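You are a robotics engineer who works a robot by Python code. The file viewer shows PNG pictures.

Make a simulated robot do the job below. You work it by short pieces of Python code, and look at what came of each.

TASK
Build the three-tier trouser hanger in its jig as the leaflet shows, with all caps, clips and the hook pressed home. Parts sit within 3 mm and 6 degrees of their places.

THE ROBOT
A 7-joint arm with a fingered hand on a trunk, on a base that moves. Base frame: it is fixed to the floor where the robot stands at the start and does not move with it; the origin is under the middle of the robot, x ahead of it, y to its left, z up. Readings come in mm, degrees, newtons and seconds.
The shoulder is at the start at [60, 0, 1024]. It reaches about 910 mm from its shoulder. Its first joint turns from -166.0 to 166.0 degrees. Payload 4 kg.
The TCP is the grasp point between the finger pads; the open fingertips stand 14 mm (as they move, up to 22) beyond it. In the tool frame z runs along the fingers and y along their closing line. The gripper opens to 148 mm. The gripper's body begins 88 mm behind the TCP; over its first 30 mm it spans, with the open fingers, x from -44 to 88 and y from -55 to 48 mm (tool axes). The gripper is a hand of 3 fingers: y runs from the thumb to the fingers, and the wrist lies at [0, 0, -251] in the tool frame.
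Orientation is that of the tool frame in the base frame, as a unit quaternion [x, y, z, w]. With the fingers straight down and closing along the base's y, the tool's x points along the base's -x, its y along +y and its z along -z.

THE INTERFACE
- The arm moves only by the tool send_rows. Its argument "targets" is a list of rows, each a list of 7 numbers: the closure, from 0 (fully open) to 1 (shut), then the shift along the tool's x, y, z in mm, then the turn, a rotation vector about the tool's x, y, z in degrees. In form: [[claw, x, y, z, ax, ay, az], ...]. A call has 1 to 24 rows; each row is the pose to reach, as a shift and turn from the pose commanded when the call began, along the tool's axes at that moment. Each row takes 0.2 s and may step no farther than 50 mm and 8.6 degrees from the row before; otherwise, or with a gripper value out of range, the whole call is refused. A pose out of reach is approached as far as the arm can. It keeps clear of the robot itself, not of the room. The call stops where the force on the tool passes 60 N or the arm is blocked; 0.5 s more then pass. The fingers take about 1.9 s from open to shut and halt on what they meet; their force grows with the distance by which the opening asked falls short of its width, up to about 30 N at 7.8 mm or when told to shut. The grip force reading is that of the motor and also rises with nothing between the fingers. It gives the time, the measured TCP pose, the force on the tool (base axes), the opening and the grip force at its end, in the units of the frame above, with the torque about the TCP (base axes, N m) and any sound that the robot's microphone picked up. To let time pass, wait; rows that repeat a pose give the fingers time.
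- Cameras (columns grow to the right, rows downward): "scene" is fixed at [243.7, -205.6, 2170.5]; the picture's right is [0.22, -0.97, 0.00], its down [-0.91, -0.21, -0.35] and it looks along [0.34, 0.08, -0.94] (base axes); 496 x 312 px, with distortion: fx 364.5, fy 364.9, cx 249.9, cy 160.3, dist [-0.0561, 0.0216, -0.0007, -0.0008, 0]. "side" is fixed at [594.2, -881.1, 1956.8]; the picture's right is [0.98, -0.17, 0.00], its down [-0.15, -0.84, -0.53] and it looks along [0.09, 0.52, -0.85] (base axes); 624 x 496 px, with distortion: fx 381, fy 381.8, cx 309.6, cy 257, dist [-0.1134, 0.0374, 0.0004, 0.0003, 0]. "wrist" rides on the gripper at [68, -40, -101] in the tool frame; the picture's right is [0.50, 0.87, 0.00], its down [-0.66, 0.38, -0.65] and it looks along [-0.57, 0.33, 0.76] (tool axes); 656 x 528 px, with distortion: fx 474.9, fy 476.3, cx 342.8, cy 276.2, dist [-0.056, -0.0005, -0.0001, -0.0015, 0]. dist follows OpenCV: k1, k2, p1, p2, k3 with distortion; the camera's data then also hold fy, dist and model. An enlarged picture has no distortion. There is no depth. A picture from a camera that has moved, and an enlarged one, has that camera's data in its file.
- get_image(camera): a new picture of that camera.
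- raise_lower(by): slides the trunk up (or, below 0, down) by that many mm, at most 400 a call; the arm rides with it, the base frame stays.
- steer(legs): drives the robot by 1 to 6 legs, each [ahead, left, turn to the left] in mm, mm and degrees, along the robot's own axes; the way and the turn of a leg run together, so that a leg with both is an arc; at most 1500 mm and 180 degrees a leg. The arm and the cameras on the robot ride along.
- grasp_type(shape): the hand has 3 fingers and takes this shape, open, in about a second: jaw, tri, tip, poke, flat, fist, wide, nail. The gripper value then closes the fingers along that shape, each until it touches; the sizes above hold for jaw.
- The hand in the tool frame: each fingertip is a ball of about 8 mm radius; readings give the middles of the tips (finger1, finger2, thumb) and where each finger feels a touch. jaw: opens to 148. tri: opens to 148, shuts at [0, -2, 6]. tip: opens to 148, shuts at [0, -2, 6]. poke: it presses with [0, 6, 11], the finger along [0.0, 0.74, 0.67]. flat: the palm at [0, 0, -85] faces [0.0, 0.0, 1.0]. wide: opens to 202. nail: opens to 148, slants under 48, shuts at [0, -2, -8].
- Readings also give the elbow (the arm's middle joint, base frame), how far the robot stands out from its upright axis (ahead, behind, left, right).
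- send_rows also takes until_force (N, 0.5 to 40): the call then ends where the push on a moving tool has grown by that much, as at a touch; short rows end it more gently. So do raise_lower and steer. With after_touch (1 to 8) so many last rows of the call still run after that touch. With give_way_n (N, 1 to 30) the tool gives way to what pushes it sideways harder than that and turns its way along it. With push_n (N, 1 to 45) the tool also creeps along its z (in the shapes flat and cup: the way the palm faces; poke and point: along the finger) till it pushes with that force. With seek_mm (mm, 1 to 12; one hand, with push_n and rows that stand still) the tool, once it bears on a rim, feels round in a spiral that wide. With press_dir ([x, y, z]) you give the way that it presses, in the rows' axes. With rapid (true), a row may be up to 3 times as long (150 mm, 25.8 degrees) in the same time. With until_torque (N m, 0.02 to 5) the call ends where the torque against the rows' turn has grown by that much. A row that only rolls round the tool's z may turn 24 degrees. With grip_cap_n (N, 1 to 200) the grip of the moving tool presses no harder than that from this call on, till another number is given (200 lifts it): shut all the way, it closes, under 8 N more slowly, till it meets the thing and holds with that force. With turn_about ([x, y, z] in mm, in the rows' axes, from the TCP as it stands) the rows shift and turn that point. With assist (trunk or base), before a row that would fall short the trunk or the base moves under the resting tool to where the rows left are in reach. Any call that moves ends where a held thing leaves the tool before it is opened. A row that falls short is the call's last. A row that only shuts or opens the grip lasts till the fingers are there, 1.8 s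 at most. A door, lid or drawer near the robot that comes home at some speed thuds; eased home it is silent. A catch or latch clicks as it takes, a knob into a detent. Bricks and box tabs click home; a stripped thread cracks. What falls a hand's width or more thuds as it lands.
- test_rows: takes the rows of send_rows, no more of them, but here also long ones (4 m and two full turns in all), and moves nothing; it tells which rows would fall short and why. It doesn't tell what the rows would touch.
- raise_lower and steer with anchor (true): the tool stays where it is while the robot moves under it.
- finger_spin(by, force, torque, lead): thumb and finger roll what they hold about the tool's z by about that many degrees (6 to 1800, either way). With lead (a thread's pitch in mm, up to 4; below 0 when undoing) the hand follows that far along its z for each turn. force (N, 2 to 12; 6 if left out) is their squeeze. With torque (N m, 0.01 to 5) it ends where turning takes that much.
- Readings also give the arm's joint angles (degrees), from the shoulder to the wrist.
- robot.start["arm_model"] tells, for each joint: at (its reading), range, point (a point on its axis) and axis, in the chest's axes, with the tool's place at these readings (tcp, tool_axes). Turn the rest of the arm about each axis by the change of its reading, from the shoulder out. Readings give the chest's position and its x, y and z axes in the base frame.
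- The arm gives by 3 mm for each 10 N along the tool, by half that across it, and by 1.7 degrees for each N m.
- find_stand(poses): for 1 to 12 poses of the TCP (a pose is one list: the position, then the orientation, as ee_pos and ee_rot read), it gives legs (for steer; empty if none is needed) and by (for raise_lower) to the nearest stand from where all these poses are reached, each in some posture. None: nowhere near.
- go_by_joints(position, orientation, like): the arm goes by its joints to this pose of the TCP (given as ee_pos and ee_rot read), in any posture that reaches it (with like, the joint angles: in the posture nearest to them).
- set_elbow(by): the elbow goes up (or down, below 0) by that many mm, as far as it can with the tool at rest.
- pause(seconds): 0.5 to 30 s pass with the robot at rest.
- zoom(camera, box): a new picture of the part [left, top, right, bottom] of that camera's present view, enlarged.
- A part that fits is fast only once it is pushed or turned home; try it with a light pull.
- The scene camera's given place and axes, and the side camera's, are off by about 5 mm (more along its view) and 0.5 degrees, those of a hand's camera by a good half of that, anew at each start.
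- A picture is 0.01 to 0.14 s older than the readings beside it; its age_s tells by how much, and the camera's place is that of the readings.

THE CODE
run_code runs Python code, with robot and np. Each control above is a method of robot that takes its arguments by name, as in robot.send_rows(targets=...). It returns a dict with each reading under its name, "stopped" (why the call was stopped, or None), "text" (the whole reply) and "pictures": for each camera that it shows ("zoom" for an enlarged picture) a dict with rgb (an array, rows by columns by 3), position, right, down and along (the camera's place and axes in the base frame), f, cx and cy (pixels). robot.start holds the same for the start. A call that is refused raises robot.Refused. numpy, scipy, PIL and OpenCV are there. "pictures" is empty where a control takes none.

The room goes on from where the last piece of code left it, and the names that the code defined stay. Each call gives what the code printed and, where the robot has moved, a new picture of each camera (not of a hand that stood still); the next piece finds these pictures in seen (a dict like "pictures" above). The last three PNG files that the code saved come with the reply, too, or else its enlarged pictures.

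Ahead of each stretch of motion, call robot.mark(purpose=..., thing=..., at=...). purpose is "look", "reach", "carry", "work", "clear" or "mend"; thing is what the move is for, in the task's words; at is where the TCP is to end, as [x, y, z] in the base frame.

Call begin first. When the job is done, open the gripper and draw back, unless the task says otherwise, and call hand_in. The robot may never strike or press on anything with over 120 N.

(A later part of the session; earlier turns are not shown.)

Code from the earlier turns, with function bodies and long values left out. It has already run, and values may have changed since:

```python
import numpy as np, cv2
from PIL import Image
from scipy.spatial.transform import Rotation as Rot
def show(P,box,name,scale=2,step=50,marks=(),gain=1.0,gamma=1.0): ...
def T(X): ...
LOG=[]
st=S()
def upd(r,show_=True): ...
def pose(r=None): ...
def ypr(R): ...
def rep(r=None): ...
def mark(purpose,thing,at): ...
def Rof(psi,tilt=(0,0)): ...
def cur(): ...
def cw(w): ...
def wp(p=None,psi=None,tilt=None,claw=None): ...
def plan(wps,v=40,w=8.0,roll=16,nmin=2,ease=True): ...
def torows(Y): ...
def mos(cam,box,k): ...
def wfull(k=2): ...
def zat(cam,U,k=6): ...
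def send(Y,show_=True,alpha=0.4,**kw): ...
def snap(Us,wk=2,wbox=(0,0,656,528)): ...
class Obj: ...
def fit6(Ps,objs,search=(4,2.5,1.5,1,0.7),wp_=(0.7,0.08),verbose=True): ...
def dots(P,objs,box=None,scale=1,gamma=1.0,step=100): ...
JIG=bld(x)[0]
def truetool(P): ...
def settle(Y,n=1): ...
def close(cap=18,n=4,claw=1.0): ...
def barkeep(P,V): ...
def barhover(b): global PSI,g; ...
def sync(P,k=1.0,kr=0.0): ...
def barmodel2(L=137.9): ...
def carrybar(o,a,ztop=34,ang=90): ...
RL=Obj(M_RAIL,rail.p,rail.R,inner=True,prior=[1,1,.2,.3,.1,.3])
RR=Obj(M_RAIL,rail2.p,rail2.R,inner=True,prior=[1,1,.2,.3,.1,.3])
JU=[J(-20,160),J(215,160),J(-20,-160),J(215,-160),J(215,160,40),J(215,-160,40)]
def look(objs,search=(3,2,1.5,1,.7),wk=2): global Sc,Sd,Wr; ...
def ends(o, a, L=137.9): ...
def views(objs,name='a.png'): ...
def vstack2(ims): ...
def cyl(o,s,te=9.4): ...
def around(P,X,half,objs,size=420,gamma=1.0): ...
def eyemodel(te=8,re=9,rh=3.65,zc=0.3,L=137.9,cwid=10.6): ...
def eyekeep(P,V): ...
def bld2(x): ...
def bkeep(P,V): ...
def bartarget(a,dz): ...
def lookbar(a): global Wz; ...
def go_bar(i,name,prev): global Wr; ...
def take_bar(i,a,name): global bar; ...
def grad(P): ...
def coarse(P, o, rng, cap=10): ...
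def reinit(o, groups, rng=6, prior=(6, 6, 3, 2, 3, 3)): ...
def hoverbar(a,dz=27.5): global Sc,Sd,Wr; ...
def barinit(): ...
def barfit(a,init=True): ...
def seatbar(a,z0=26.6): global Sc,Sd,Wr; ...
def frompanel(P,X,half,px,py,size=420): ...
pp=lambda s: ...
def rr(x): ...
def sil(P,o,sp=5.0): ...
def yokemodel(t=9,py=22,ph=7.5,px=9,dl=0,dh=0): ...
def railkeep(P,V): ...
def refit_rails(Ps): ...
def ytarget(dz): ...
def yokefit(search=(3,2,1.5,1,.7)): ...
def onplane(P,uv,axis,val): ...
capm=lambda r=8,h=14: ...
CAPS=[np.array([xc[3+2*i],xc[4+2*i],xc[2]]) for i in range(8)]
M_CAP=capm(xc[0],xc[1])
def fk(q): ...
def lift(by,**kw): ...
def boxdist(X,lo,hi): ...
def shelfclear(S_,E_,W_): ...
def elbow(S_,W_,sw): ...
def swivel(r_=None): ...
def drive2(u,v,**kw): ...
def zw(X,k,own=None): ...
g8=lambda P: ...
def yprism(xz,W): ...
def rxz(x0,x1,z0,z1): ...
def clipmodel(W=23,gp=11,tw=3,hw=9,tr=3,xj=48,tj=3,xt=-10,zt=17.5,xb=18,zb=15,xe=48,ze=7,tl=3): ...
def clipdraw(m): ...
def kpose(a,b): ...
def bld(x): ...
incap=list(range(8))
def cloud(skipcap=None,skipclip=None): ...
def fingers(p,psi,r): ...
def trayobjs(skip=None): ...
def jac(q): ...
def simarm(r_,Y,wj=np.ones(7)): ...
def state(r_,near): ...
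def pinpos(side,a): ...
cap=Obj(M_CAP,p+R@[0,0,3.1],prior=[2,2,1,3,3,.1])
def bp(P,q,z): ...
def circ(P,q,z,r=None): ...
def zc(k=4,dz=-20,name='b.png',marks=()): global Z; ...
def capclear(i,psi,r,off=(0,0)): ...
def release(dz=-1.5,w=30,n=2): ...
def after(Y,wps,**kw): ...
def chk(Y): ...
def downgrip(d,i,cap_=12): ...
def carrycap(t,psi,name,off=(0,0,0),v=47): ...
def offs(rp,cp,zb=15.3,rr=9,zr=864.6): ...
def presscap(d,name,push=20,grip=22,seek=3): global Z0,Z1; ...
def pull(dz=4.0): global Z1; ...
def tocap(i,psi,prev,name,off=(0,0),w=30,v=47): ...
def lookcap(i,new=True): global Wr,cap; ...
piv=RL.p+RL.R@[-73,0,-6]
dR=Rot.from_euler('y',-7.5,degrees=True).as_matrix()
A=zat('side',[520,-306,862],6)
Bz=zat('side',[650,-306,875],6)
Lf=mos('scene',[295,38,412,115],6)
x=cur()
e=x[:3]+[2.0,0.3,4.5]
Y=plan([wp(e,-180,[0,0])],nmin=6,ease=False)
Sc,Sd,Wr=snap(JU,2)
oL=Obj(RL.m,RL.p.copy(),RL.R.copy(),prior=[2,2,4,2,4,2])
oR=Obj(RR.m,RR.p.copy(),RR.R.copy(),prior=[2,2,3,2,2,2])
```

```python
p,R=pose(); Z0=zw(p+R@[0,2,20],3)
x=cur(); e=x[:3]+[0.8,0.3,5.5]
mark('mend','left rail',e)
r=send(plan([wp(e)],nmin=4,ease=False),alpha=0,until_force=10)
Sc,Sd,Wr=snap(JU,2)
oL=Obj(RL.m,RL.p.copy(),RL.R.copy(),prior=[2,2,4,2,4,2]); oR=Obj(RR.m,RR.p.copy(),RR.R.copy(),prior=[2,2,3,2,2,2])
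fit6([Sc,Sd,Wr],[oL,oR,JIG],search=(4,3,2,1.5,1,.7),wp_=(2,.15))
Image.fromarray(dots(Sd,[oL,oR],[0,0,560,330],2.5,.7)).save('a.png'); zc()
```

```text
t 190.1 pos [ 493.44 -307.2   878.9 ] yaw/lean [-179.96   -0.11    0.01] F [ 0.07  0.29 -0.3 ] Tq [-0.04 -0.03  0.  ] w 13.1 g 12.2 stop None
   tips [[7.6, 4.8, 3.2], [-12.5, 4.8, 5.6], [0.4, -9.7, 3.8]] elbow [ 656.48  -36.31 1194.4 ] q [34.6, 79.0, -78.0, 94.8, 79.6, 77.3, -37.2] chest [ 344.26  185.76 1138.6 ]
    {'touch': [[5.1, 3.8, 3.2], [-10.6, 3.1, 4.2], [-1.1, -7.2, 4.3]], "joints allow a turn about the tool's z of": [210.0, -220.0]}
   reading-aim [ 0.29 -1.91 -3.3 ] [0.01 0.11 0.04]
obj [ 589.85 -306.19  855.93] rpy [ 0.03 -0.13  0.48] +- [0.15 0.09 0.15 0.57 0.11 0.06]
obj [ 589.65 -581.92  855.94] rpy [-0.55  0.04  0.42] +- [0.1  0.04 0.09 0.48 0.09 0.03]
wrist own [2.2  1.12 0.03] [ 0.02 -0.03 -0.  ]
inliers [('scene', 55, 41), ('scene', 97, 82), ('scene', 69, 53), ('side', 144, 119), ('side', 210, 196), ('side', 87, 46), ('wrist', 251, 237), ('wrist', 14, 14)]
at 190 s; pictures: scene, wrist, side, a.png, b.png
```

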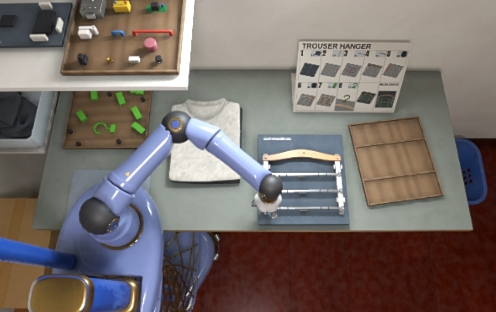

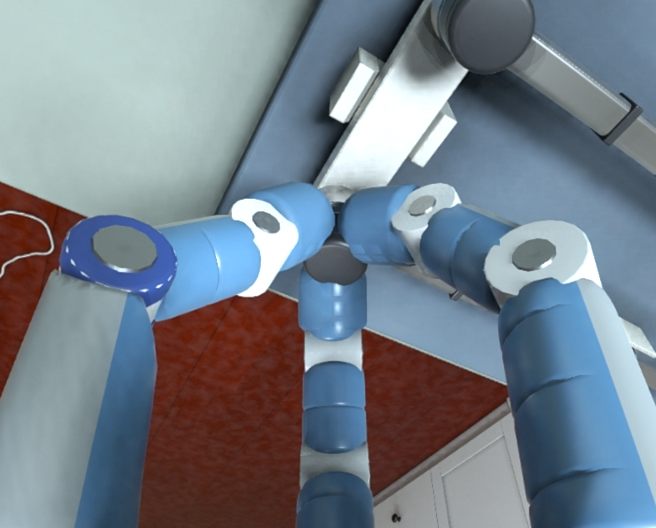

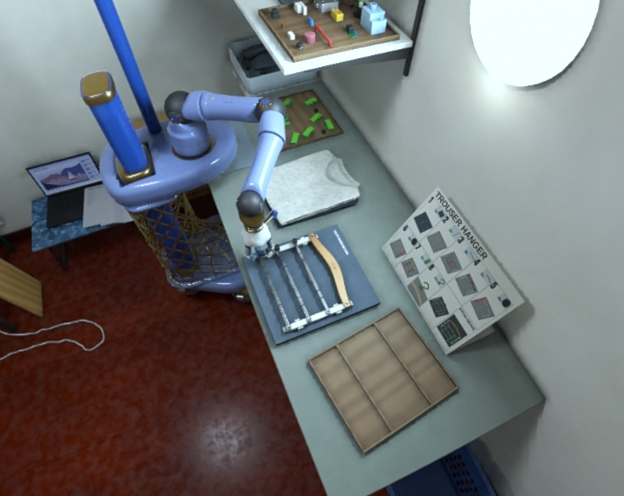

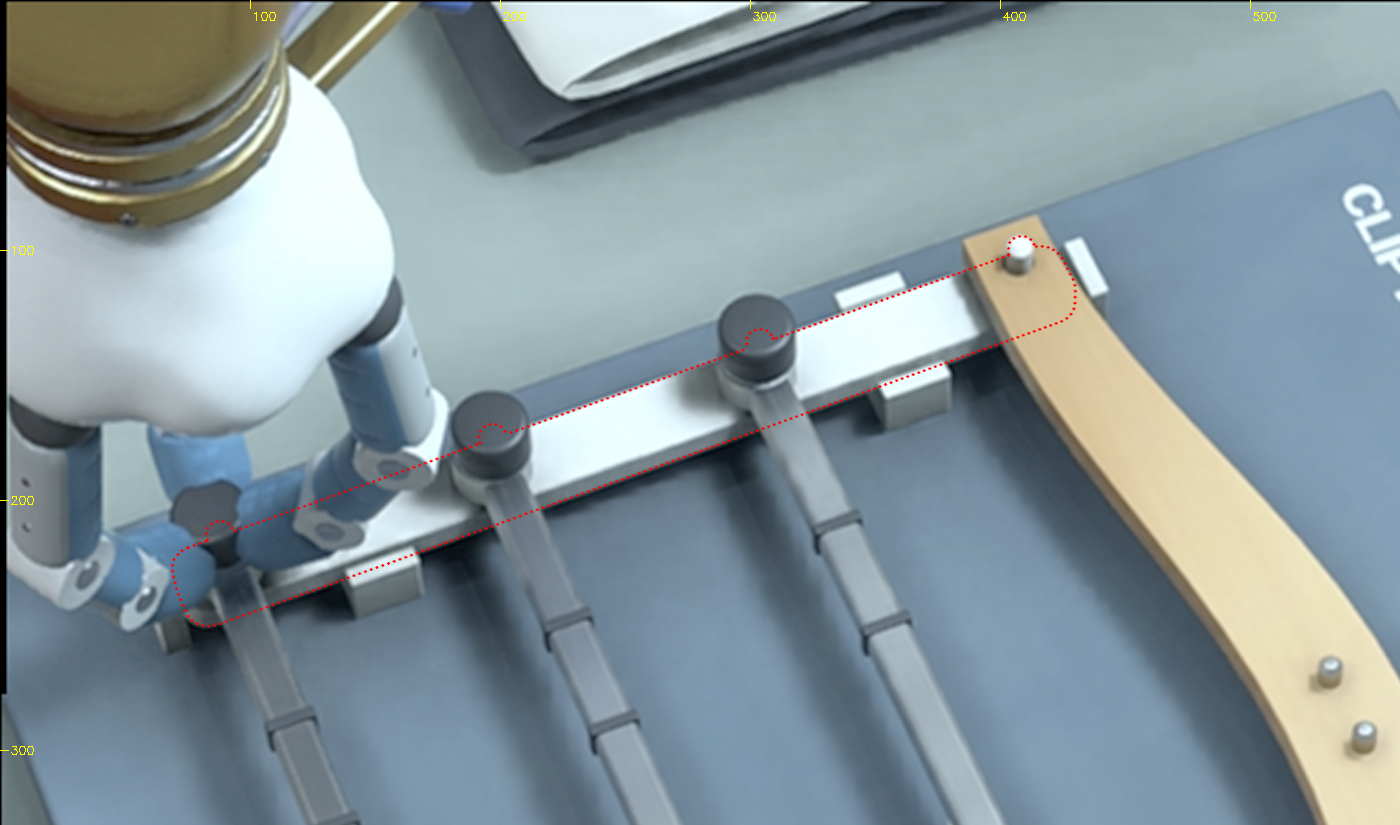

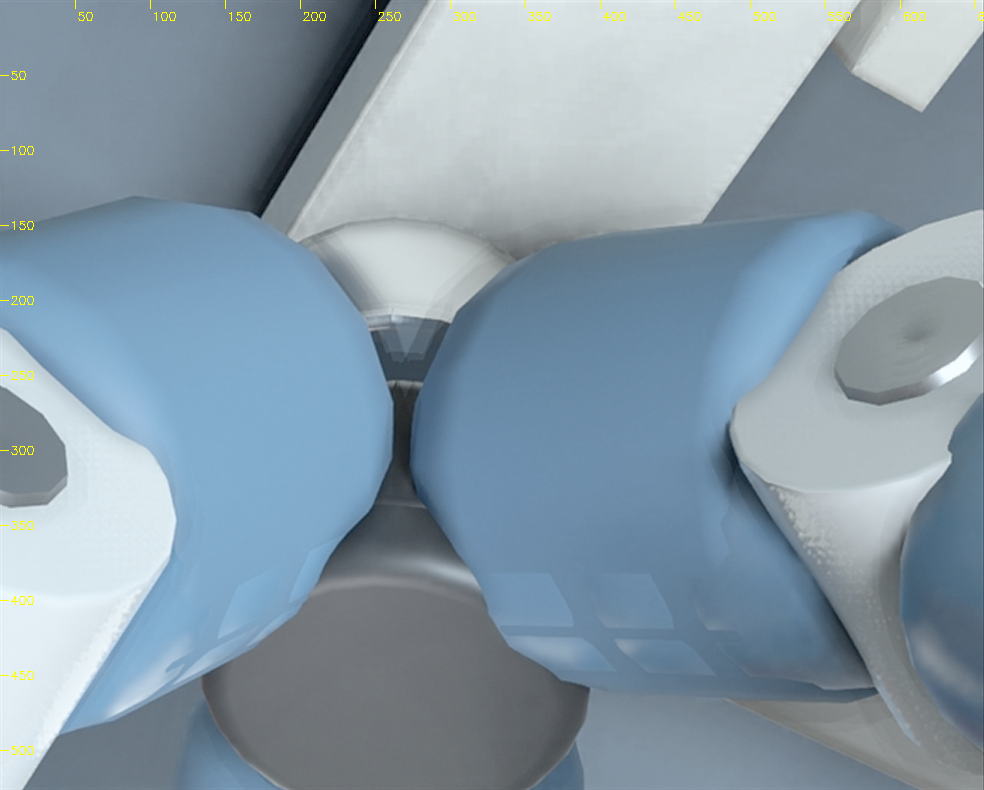

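```python
RL.p,RL.R=oL.p.copy(),oL.R.copy(); RR.p,RR.R=oR.p.copy(),oR.R.copy()
RL.R=Rot.from_euler('z',0.48,degrees=True).as_matrix(); RR.R=Rot.from_euler('z',0.42,degrees=True).as_matrix(); RL.p[2]=RR.p[2]=856.0
x=cur(); p,R=pose(); print(x,p)
rp=37.5; wpress=2*(rp-8)
mid=(pinpos(1,0)+pinpos(1,65))/2; e=np.array([mid[0],mid[1]+rp/2,899.])
y=x.copy(); y[2]-=3.5
Y1=np.array([y,y,y]); Y1[1:,6]=cw(30)
Y2=after(Y1,[wp(x[:3]+[0,0,15],None,None,cw(34)),wp(e+[-1,0,2.5],-179.5,[0,0],cw(wpress))],v=14)
mark('mend','third cap',e-[0,0,9])
r=send(settle(np.vstack([Y1,Y2])))
Wr=wfull(2)
CL=[Obj(M_CAP,pinpos(1,a)+[0,0,4.3],free=False) for a in(0,65,130)]
Image.fromarray(dots(Wr,[RL,JIG]+CL,None,1,.7)).save('a.png')
```

```text
[ 493.15 -305.28  882.2  -180.      0.      0.      1.  ] [ 493.44 -307.2   878.9 ]
t 193.0 pos [ 523.27 -287.16  896.8 ] yaw/lean [-179.37   -0.23    0.02] F [-0.64  0.35  0.1 ] Tq [-0.03  0.01 -0.01] w 59.0 g 0.1 stop None
   tips [[31.7, 19.8, 6.3], [-32.0, 18.2, 6.7], [0.0, -38.1, 5.4]] elbow [ 674.15   -3.39 1205.6 ] q [28.8, 76.8, -79.6, 98.2, 77.9, 78.1, -35.1] chest [ 343.24  185.78 1136.2 ]
    {"joints allow a turn about the tool's z of": [200.0, -140.0]}
   reading-aim [-0.59  0.82 -4.7 ] [0.02 0.23 0.13]
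at 193 s; pictures: scene, wrist, side, a.png
```

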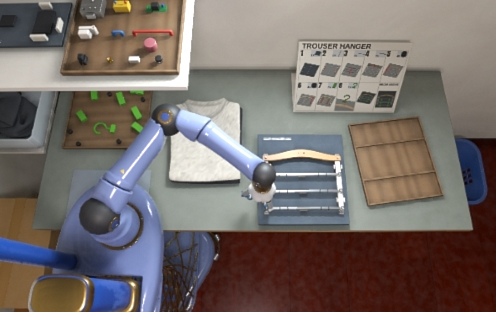

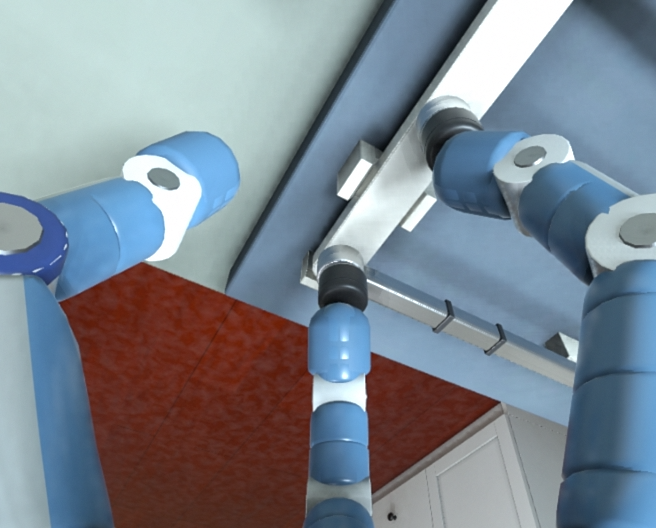

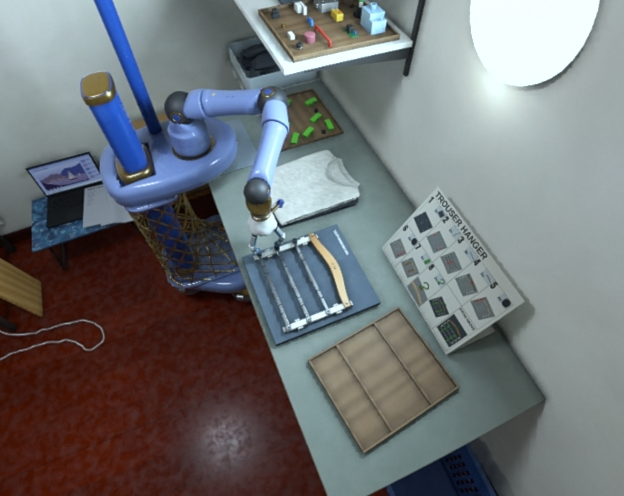

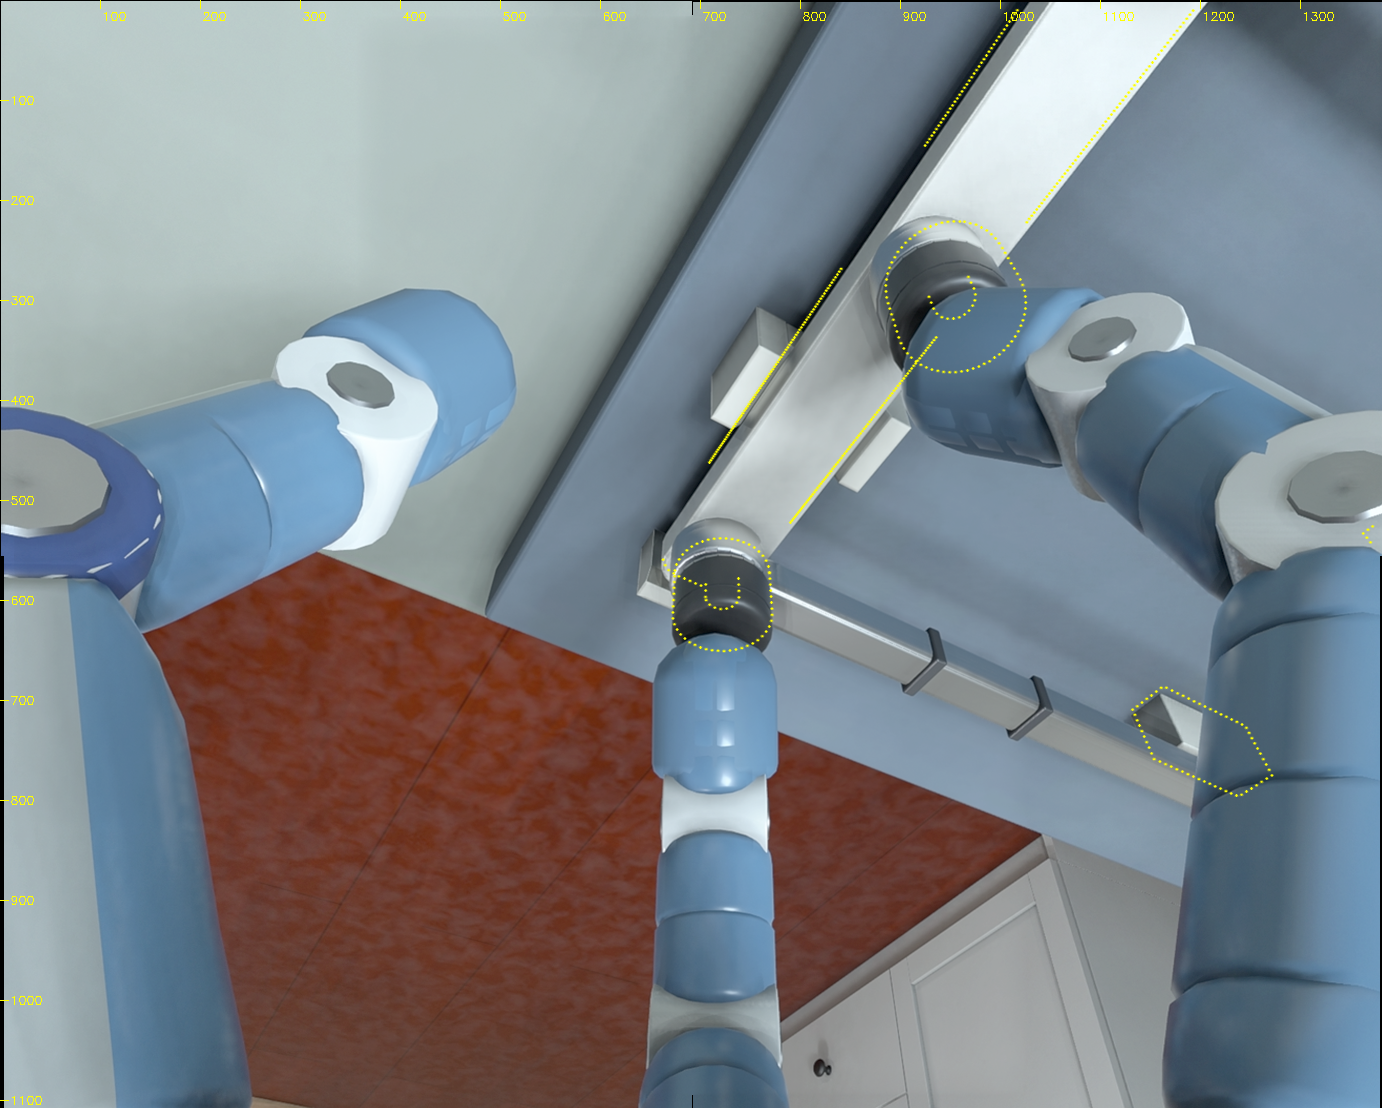

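```python
Sc,Sd,_=snap(JU,0)
CL=[Obj(M_CAP,pinpos(1,a)+[0,0,4.3],prior=[.7,.7,3,2,2,.1]) for a in(0,65,130)]
fit6([Wr,Sd,Sc],[RL,JIG]+CL,search=(3,2,1.5,1,.7),wp_=(2,.1))
p,R=truetool(Wr); print(p,ypr(R))
for f in st.r['fingertips']: print(p+R@f)
print([pinpos(1,a) for a in(0,65)])
Za=zw(pinpos(1,0)-[0,0,6],6,Wr.own); Zb=zw(pinpos(1,65)-[0,0,6],6,Wr.own)
Image.fromarray(np.hstack([dots(Za,CL,None,1,.6),dots(Zb,CL,None,1,.6)])).save('a.png')
Image.fromarray(show(Sd,[40,70,450,290],None,scale=4,step=0,gamma=.7)).save('b.png')
```

```text
obj [ 492.2  -306.95  877.81] rpy [0.17 0.25 0.  ] +- [0.21 0.23 0.23 1.59 1.42 0.1 ]
obj [ 556.92 -306.4   877.5 ] rpy [-0.04 -0.16  0.  ] +- [0.18 0.22 0.22 1.49 1.16 0.1 ]
obj [ 621.8  -305.7   877.99] rpy [0.22 0.37 0.  ] +- [0.27 0.6  0.99 1.83 1.42 0.1 ]
wrist own [ 1.79  0.65 -0.35] [ 0.02 -0.04 -0.04]
inliers [('wrist', 143, 139), ('wrist', 5, 5), ('wrist', 26, 16), ('wrist', 28, 19), ('side', 127, 108), ('side', 87, 45), ('side', 21, 14), ('side', 20, 20), ('side', 27, 26), ('scene', 38, 27), ('scene', 69, 53), ('scene', 13, 5), ('scene', 17, 14), ('scene', 3, 3)]
[ 525.34 -286.74  896.7 ] [-179.39   -0.18    0.06]
[ 557.23 -306.2   890.28]
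[ 493.52 -305.27  890.08]
[ 524.92 -248.64  891.34]
[array([ 492.36, -307.01,  872.75]), array([ 557.35, -306.46,  872.75])]
at 193 s; pictures: a.png, b.png
```

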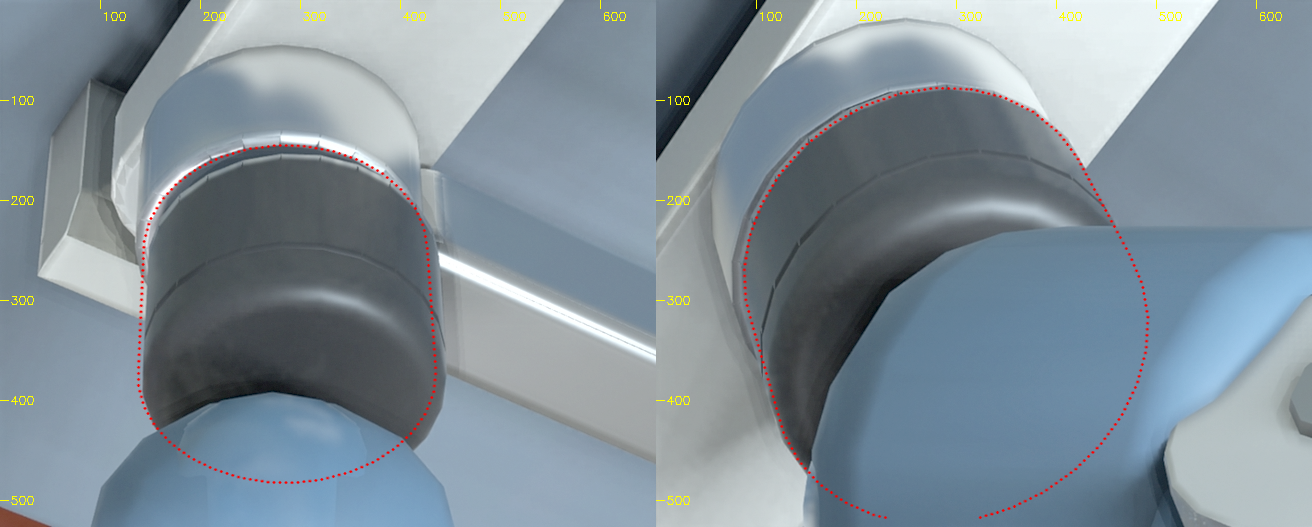

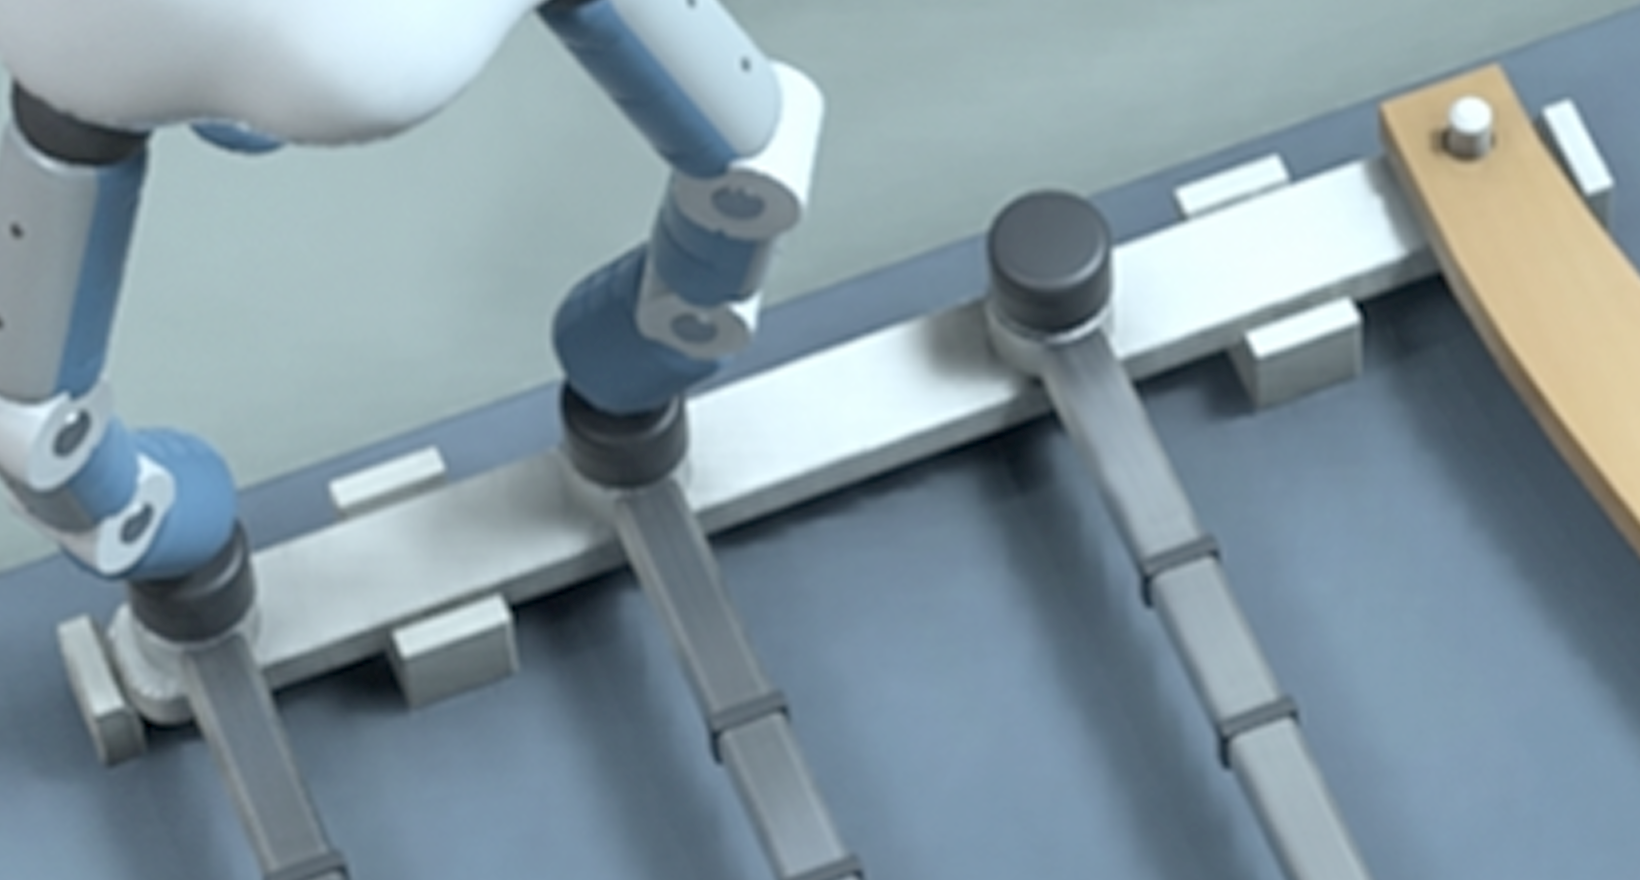

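```python
def press2(d,gap,name,F=32,extra=17):
    x=cur(); rows=[]; y=x.copy(); y[:2]+=d; y[2]-=gap-1.5; rows.append(y.copy())
    for k in range(int(extra/1.5)+1): y[2]-=1.5; rows.append(y.copy())
    mark('work',name,[y[0],y[1],x[2]-gap-3])
    r=send(np.array(rows),alpha=0,until_force=F,grip_cap_n=200,show_=False); rep(); return r
r=press2([-0.6,-0.9],4.7,'third cap')
Sc,Sd,_=snap(JU,0)
Image.fromarray(show(Sd,[40,70,450,290],None,scale=3,step=0,gamma=.7)).save('b.png')
```

```text
time: 196.3
ee_pos: [572.2, -167.2, 894.1]
ee_rot: [0.993, 0.114, -0.001, 0.008]
ft_force: [-0.7, 1.7, 9.1]
wrist_torque: [-0.08, -0.11, -0.05]
width: 58.5
grasp_force: 0.1
shape: jaw
fingertips: [[32.0, 20.5, 7.5], [-33.6, 20.1, 6.2], [0.0, -38.1, 5.4]]
touch: [[35.7, 16.0, 16.3], [-35.2, 16.4, 16.
t 196.3 pos [ 521.44 -288.91  894.1 ] yaw/lean [-179.6    -0.21   -0.9 ] F [-0.31  1.81  9.1 ] Tq [-0.1  -0.09 -0.05] w 58.5 g 0.1 stop stopped in row 13: the force on the tool changed by as much as was asked; the commanded pose now lies on the row's line, as far along as the tool got
   tips [[32.0, 20.5, 7.5], [-33.6, 20.1, 6.2], [0.0, -38.1, 5.4]] elbow [ 676.21   -4.27 1204.8 ] q [28.7, 77.2, -79.5, 98.5, 79.1, 77.2, -35.4] chest [ 342.37  185.57 1135.9 ]
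    {'touch': [[35.7, 16.0, 16.3], [-35.2, 16.4, 16.2], None], "joints allow a turn about the tool's z of": [200.0, -140.0], 'heard': 'snap', 'stopped in row 13': "the force on the tool changed by as much as was asked; the commanded pose now lies on the row's line, as far along as the tool got"}
at 196 s; pictures: scene, wrist, side, b.png
```

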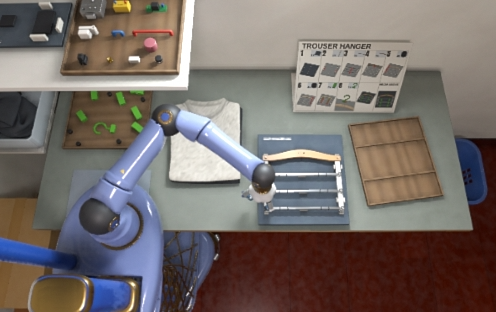

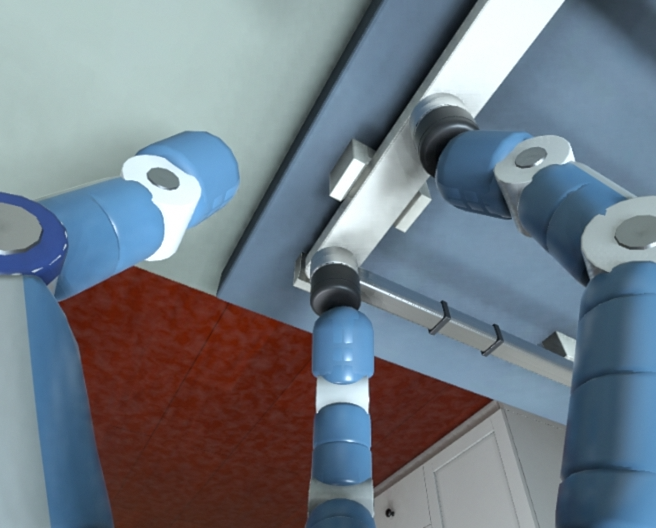

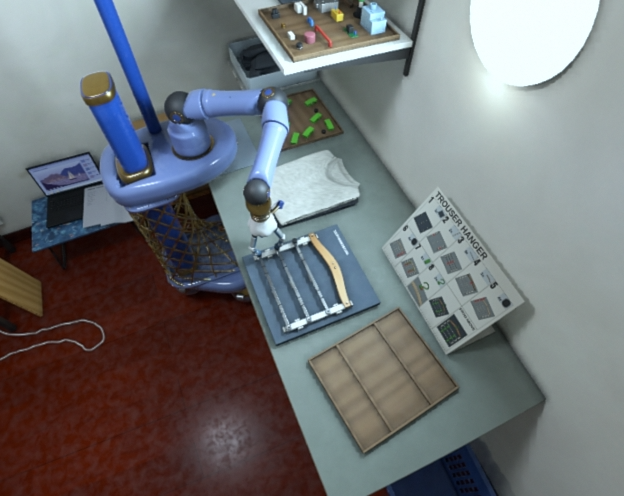

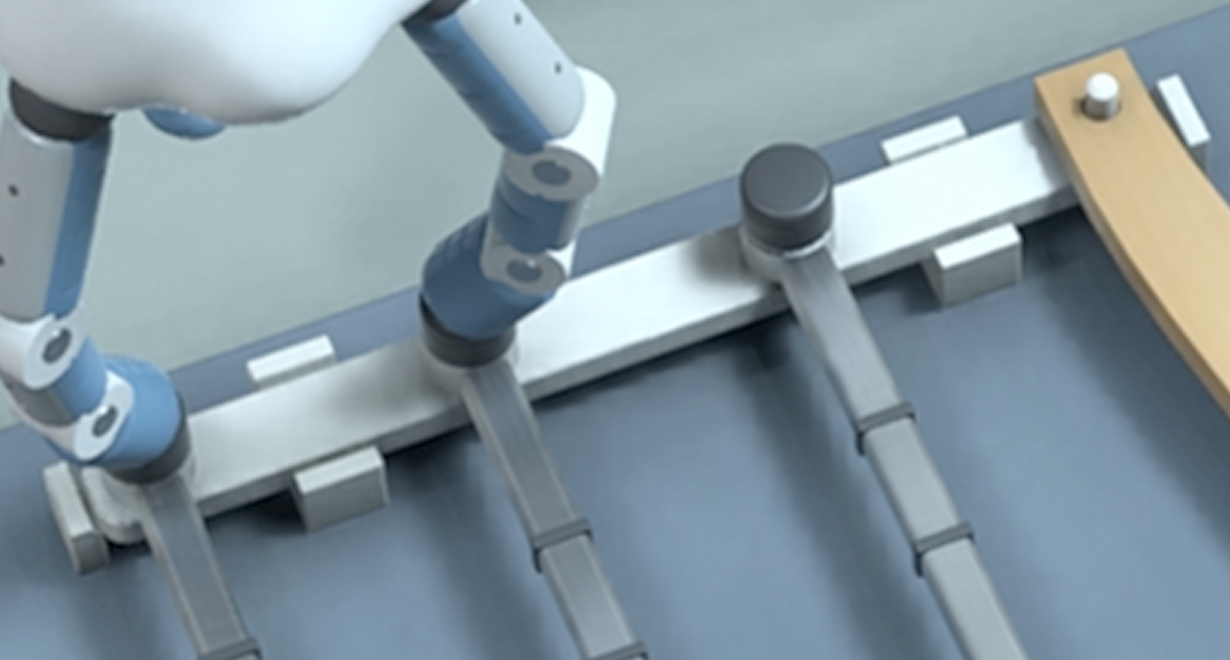

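```python
def tug(t,name,psi=None,bias=(0,0,0),up=6):
    global Z0
    x=cur(); e=np.array([t[0],t[1],879.5])+bias
    mark('work',name,e)
    Y=plan([wp(x[:3]+[0,0,up],None,[0,0]),wp([e[0],e[1],x[2]+up-1],psi,None,cw(32)),wp(e)],v=16)
    r=send(Y,alpha=0,show_=False,until_force=None) if False else send(Y,alpha=0,show_=False)
    rep()
    if abs(r['ft_force'][2])>4: zc(); return
    close(12); p,R=pose(); Z0=zw(p+R@[0,2,20],3); pull(4.5)
# reading is about 1.8 mm short in u of the true place here; commanded pose lies ~3 mm below the measured one
tug(pinpos(1,0),'third cap',-180,bias=(-1.6,-0.3,2.0),up=8)
```

```text
t 197.8 pos [ 491.82 -307.55  877.9 ] yaw/lean [-179.6     0.01    1.15] F [ 0.24 -0.77 -0.2 ] Tq [ 0.01 -0.03 -0.05] w 28.7 g 0.1 stop None
   tips [[11.8, 7.1, 1.9], [-13.3, 8.1, 2.7], [0.4, -16.8, 3.7]] elbow [ 648.99  -36.78 1191.1 ] q [35.7, 79.0, -77.6, 93.2, 78.8, 78.2, -36.8] chest [ 342.62  184.39 1135.7 ]
    {'touch': [[6.2, 4.0, 2.7], [-8.6, 2.8, 1.5], [-1.1, -10.7, 3.0]], "joints allow a turn about the tool's z of": [210.0, -140.0]}
t 199.5 pos [ 491.87 -307.77  876.4 ] yaw/lean [-179.72    0.01    1.15] F [ 0.38  1.25 -0.6 ] Tq [-0.    0.03  0.03] w 10.7 g 8.7 stop None
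   tips [[11.0, 5.9, 5.9], [-13.0, 6.4, 5.8], [-0.4, -13.4, 5.6]] elbow [ 652.06  -36.34 1193.3 ] q [35.6, 79.0, -77.6, 93.4, 78.8, 78.2, -36.8] chest [ 342.66  184.58 1135.7 ]
    {'mean force': [0.05, 0.49, 0.34], 'touch': [[6.1, 4.3, 5.1], [-7.7, 5.3, 5.6], [-1.8, -9.3, 6.6]], "joints allow a turn about the tool's z of": [210.0, -140.0]}
t 200.4 pos [ 492.  -308.1  879.8] yaw/lean [-179.71    0.12    1.14] F [ 1.5   2.12 -2.3 ] Tq [ 0.04  0.04 -0.01] w 11.2 g 11.6 stop None
   tips [[11.0, 5.9, 5.9], [-13.0, 6.4, 5.8], [-0.4, -13.4, 5.6]] elbow [ 648.55  -35.55 1194.7 ] q [35.7, 78.7, -77.8, 93.2, 78.5, 78.4, -36.8] chest [ 342.86  184.54 1135.7 ]
    {'touch': [[5.6, 4.4, 4.1], [-8.1, 5.3, 6.0], [-1.3, -9.0, 6.3]], "joints allow a turn about the tool's z of": [210.0, -140.0]}
   reading-aim [ 1.25 -0.8  -6.2 ] [ 1.14 -0.13  0.28]
at 200 s; pictures: scene, wrist, side, b.png
```

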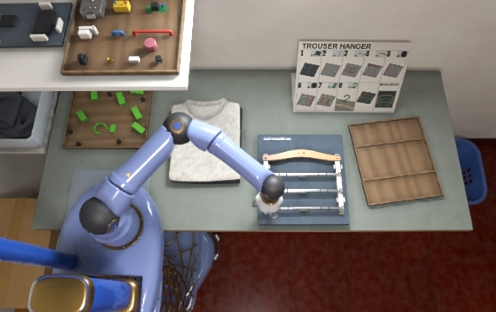

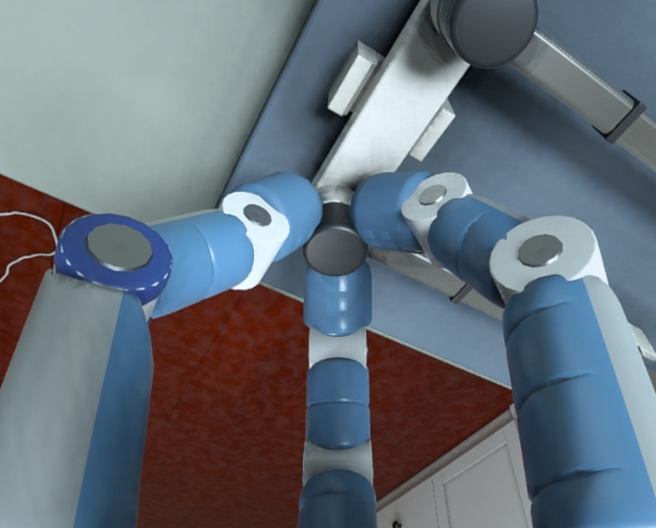

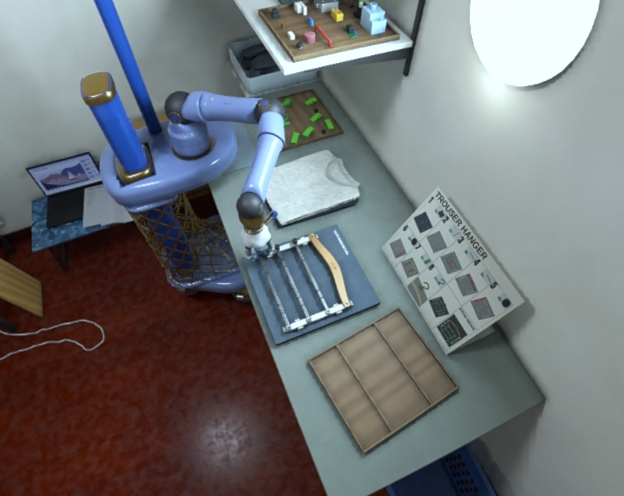

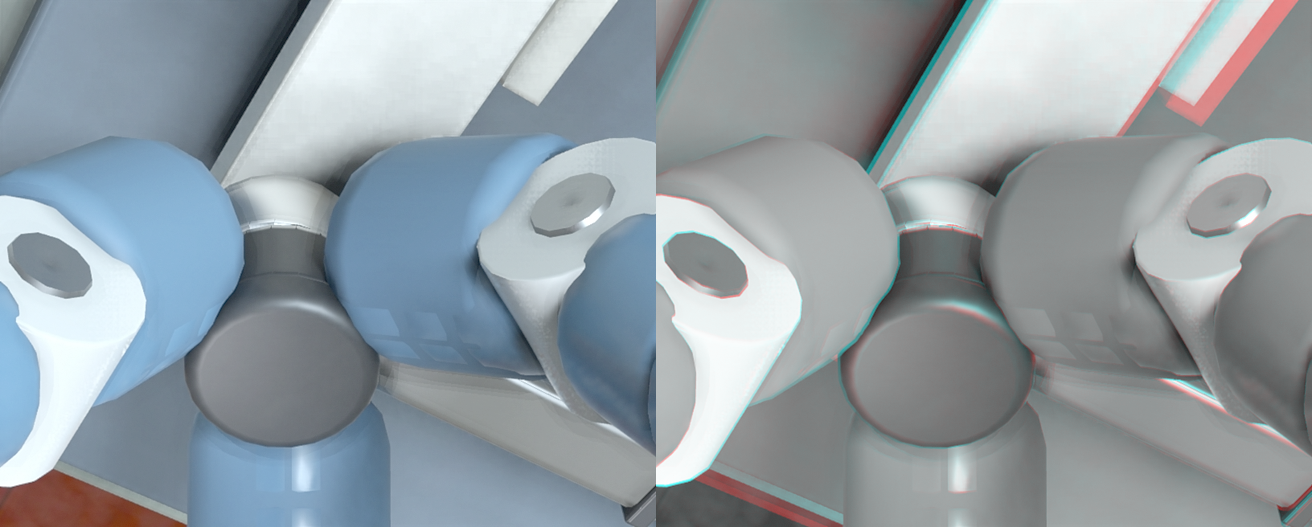

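```python
def send(Y,show_=True,alpha=0.4,**kw):
    Y=np.array(Y)
    while len(Y):
        x=cur(); k=min(24,len(Y))
        while abs(Y[k-1][3]-x[3])>178: k-=1
        Yk=Y[:k]; r=robot.send_rows(targets=torows(Yk),**kw); y=Y[k-1]; st.claw=float(np.clip(y[6],0,1)); st.psi=y[3]
        free=r['stopped'] is None and not any(q in kw for q in('push_n','give_way_n'))
        upd(r,show_); Y=Y[k:]
        if free:
            p,R=pose(); Rc=Rof(y[3],y[4:6]); a=alpha if np.linalg.norm(r['ft_force'])<2.5 and not len(Y) else 0
            if show_: print('   reading-aim',p-y[:3],Rot.from_matrix(R@Rc.T).as_rotvec(degrees=True))
            st.cmd=(y[:3]+a*(p-y[:3]),Rot.from_rotvec(0.7*a*Rot.from_matrix(R@Rc.T).as_rotvec()).as_matrix()@Rc)
        elif r['stopped'] and "row's line" in r['stopped']:
            n=int(r['stopped'].split('row ')[1].split(':')[0]); y=Yk[min(n,k)-1]; p,R=pose()
            st.cmd=(np.array([y[0],y[1],p[2]-max(0,r['ft_force'][2])*0.3]),Rof(y[3],y[4:6])); st.claw=float(np.clip(y[6],0,1)); st.psi=y[3]
        else: st.cmd=None
        if r['stopped']: break
    return r
p,R=pose(); st.cmd=(p+[0,0,0.7],R)
print(swivel()[:2])
print([(psi,round(capclear(3,psi,23),1)) for psi in range(-210,-119,10)])
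x=cur(); c=CAPS[3]; e=np.array([c[0],c[1],863.]); d=e[:2]-x[:2]; d/=np.linalg.norm(d)
Yr=plan([wp(x[:3]+[0,0,20],None,[0,0]),wp([*(x[:2]+d*60),913]),wp([*(e[:2]-d*60),900]),wp(e,-180)],v=47)
t=pinpos(1,195); e2=np.array([t[0],t[1],891.5]); d=e2[:2]-e[:2]; d/=np.linalg.norm(d)
Yc=after(Yr,[wp(e+[0,0,2]),wp([*(e[:2]+d*45),900]),wp([*(e2[:2]-d*45),912]),wp(e2,-180)],v=47)
for y,s in zip(np.vstack([Yr,Yc]),simarm(st.r,np.vstack([Yr,Yc]))): print(y[:4],round(s[1],1),round(s[2]),round(s[0][6]))
Image.fromarray(np.zeros((4,4,3),np.uint8)).save('b.png')
```

```text
(np.float64(73.4541077798881), np.float64(100.65175499318656))
[(-210, np.float64(10.5)), (-200, np.float64(7.7)), (-190, np.float64(5.8)), (-180, np.float64(5.1)), (-170, np.float64(6.1)), (-160, np.float64(3.1)), (-150, np.float64(-2.0)), (-140, np.float64(-5.4)), (-130, np.float64(-7.3)), (-120, np.float64(-4.7))]
[ 496.05 -302.7   905.77 -179.72] 73.4 84 -37
[ 513.42 -279.51  911.57 -179.72] 73.1 74 -37
[ 531.84 -254.92  913.   -179.72] 72.8 68 -36
[ 551.3  -228.95  912.96 -179.72] 72.6 64 -35
[ 571.97 -201.36  912.86 -179.72] 72.4 61 -33
[ 593.97 -171.99  912.71 -179.72] 72.3 59 -30
[ 617.34 -140.8   912.5  -179.72] 72.3 57 -27
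[ 641.99 -107.89  912.22 -179.72] 72.4 57 -22
[ 667.75  -73.5   911.85 -179.72] 72.6 57 -17
[ 694.38  -37.95  911.41 -179.72] 73.0 58 -10
[ 721.55   -1.68  910.88 -179.72] 73.3 61 -3
[ 748.91   34.83  910.25 -179.72] 73.8 64 5
[ 776.07   71.1   909.52 -179.72] 74.2 70 12
[ 802.7   106.64  908.69 -179.72] 74.7 77 20
[ 828.46  141.03  907.75 -179.72] 75.2 85 28
[ 853.1   173.92  906.71 -179.72] 75.7 92 35
[ 876.46  205.1   905.55 -179.72] 76.1 98 41
[ 898.45  234.45  904.26 -179.72] 76.6 103 48
[ 919.1   262.02  902.8  -179.72] 77.0 108 54
[ 938.53  287.95  901.11 -179.72] 77.4 112 60
[ 956.76  312.29  897.23 -179.73] 77.8 117 65
[ 971.81  332.38  881.81 -179.85] 78.2 127 70
[ 985.03  350.03  863.   -180.  ] 78.5 139 75
[ 978.51  335.67  886.03 -180.  ] 78.3 126 72
[ 967.71  311.89  899.58 -180.  ] 78.0 116 67
[ 954.83  283.54  901.84 -180.  ] 77.7 111 61
[ 941.07  253.24  903.49 -180.  ] 77.3 106 56
[ 926.28  220.67  904.88 -180.  ] 77.0 101 50
[ 910.41  185.73  906.1  -180.  ] 76.6 96 44
[ 893.51  148.53  907.18 -180.  ] 76.3 91 37
[ 875.74  109.41  908.13 -180.  ] 76.0 86 31
[ 857.34   68.9   908.95 -180.  ] 75.7 83 24
[ 838.61   27.65  909.66 -180.  ] 75.4 81 18
[ 819.87  -13.6   910.26 -180.  ] 75.2 79 12
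[ 801.47  -54.11  910.75 -180.  ] 75.1 79 7
[ 783.7   -93.24  911.14 -180.  ] 75.0 79 3
[ 766.8  -130.45  911.45 -180.  ] 75.1 81 0
[ 750.92 -165.41  911.68 -180.  ] 75.1 83 -3
[ 736.12 -198.    911.85 -180.  ] 75.3 85 -5
[ 722.34 -228.34  911.95 -180.  ] 75.5 88 -6
[ 709.42 -256.77  912.   -180.  ] 75.7 90 -7
[ 697.51 -282.99  906.65 -180.  ] 75.9 97 -8
[ 687.35 -305.37  891.5  -180.  ] 76.1 108 -8
at 200 s; pictures: none, as the robot has not moved
```

```python
def tocap(i,psi,prev,name,off=(0,0),w=30,v=47,dz=-1.5):
    x=cur(); c=CAPS[i]; e=np.array([c[0]+off[0],c[1]+off[1],863.]); d=e[:2]-x[:2]; d/=np.linalg.norm(d)
    Y1=release(dz,w=w)
    if dz<-2: y=Y1[0].copy(); y[6]=x[6]; Y1=np.vstack([y,Y1])
    Yr=after(Y1,[wp(x[:3]+[0,0,20],None,[0,0]),wp([*(x[:2]+d*60),913]),wp([*(e[:2]-d*60),900]),wp(e,psi)],v=v); chk(Yr)
    mark('clear',prev,x[:3]+[0,0,20]); send(Y1,alpha=0,show_=False)
    mark('reach',name,[c[0],c[1],841]); r=send(settle(Yr,1) if len(Yr)!=24 else Yr)
    lookcap(i); p=truetool(Wr)[0]; print('tool',p,'cap',cap.p,'cap-tool',cap.p-p,'tool-aim',p-e); return r
r=tocap(3,-180,'third cap','fourth cap',off=(-2.5,0.5),dz=-3.5)
```

```text
rows 23 end q [-45.76  86.01 -78.95  62.    81.23  82.16  74.72] j7 range -36.974713934917446 74.72372258879744 min clear 56.64854788209141 min swivel 72.32229908468568
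t 207.2 pos [985.1  350.71 860.4 ] yaw/lean [179.93   0.01   0.11] F [ 0.56 -0.23  0.4 ] Tq [ 0.    0.02 -0.01] w 29.9 g 0.1 stop None
   tips [[19.2, 11.2, 5.1], [-20.7, 12.3, 6.0], [0.4, -22.5, 6.4]] elbow [ 665.75  396.03 1150.7 ] q [-45.0, 85.9, -78.1, 60.9, 80.6, 81.8, 75.3] chest [ 342.8   184.76 1135.2 ]
    {"joints allow a turn about the tool's z of": [90.0, -250.0]}
   reading-aim [ 2.57  0.18 -2.6 ] [ 0.11 -0.01 -0.07]
tool [989.22 349.26 860.24] cap [985.56 350.72 837.69] cap-tool [ -3.66   1.46 -22.55] tool-aim [ 6.69 -1.28 -2.76]
at 207 s; pictures: scene, wrist, side, a.png
```

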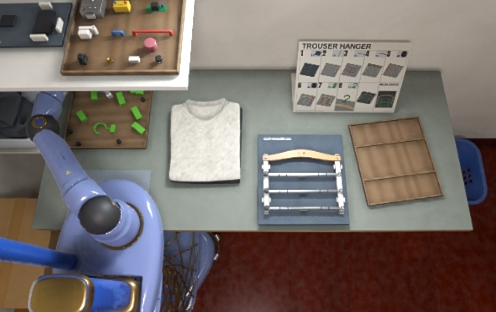

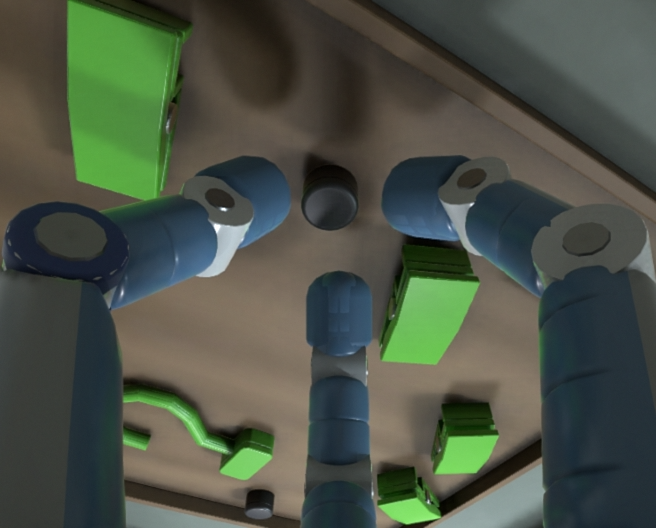

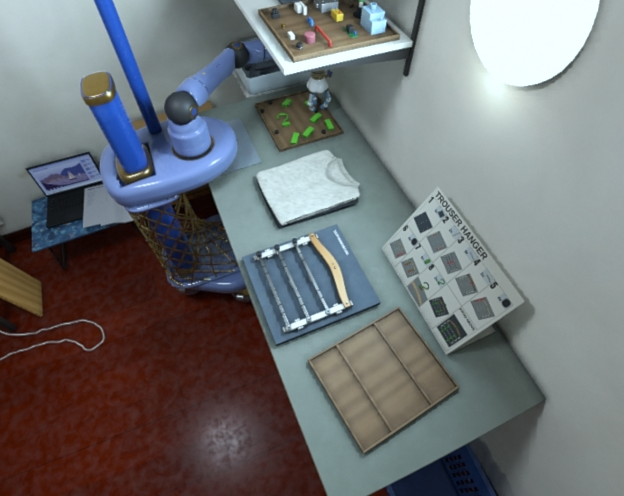

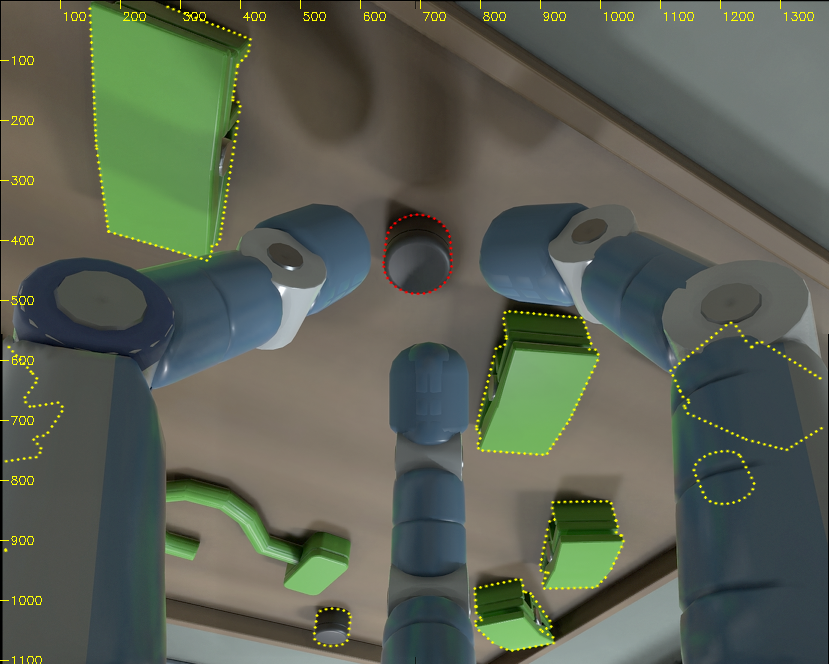

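```python
def downgrip(d,i,cap_=12):
    x=cur(); p=x[:3]+np.array(d,float)
    Y=plan([wp([p[0],p[1],x[2]-0.35*abs(d[2])]),wp(p)],v=9)
    r=send(Y,alpha=0,until_force=4)
    if r['stopped'] and pose()[0][2]>844: return False
    close(cap_); incap.remove(i); return True
ok=downgrip([-3.7,1.3,-18.8],3)
if ok and 11<st.r['width']<16:
    br=cur()[:3]-pose()[0]; print('belief-reading',br)
    t=pinpos(1,195); r=carrycap(t,-180,'fourth cap',(br[0]-0.3,br[1]-0.3,br[2]+1.3)); zc()
```

```text
t 208.5 pos [981.36 350.94 841.4 ] yaw/lean [179.93   0.     0.  ] F [ 0.2  -0.04 -0.2 ] Tq [-0.02  0.04  0.02] w 29.9 g 0.0 stop None
   tips [[19.2, 11.2, 5.1], [-20.7, 12.3, 6.0], [0.4, -22.5, 6.4]] elbow [ 663.35  401.28 1147.  ] q [-45.6, 87.0, -76.8, 62.2, 81.1, 79.9, 74.7] chest [ 342.78  184.66 1135.2 ]
    {"joints allow a turn about the tool's z of": [90.0, -250.0]}
   reading-aim [ 1.5  -0.97 -1.76] [-0.03  0.   -0.05]
t 210.1 pos [981.34 350.84 841.3 ] yaw/lean [179.93   0.     0.  ] F [-0.34 -0.13  1.  ] Tq [ 0.02 -0.01 -0.02] w 12.5 g 8.7 stop None
   tips [[12.9, 8.4, 5.9], [-11.1, 5.7, 4.6], [-0.1, -13.9, 6.2]] elbow [ 663.35  401.28 1147.  ] q [-45.6, 87.0, -76.8, 62.2, 81.1, 79.9, 74.7] chest [ 342.8   184.76 1135.2 ]
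    {'mean force': [-0.26, 0.04, 0.13], 'touch': [[9.7, 4.9, 6.7], [-5.9, 4.1, 6.2], [0.8, -8.6, 5.4]], "joints allow a turn about the tool's z of": [90.0, -250.0]}
belief-reading [-1.48  1.06  1.86]
rows 21 end q [ 23.69  80.01 -78.28  75.95  77.34  81.28  -7.67] j7 range -7.667538289777138 74.40923361140699 min clear 72.24947307764319 min swivel 73.38872417856221
t 214.9 pos [ 685.72 -305.02  896.1 ] yaw/lean [179.93   0.01   0.11] F [-0.87 -0.21 -0.3 ] Tq [ 0.02 -0.    0.02] w 13.0 g 12.3 stop None
   tips [[14.2, 7.2, 5.4], [-10.4, 6.0, 5.1], [-0.1, -13.9, 6.2]] elbow [ 693.46   18.19 1182.1 ] q [23.8, 81.1, -79.8, 75.5, 78.6, 82.6, -7.6] chest [ 344.27  186.27 1137.3 ]
    {'mean force': [0.4, -0.47, 0.16], 'touch': [[10.7, 3.4, 6.5], [-5.1, 3.8, 5.3], [1.6, -9.0, 6.2]], "joints allow a turn about the tool's z of": [180.0, -170.0]}
   reading-aim [ 0.15 -0.41  1.44] [ 0.11 -0.01 -0.07]
at 215 s; pictures: scene, wrist, side, b.png
```

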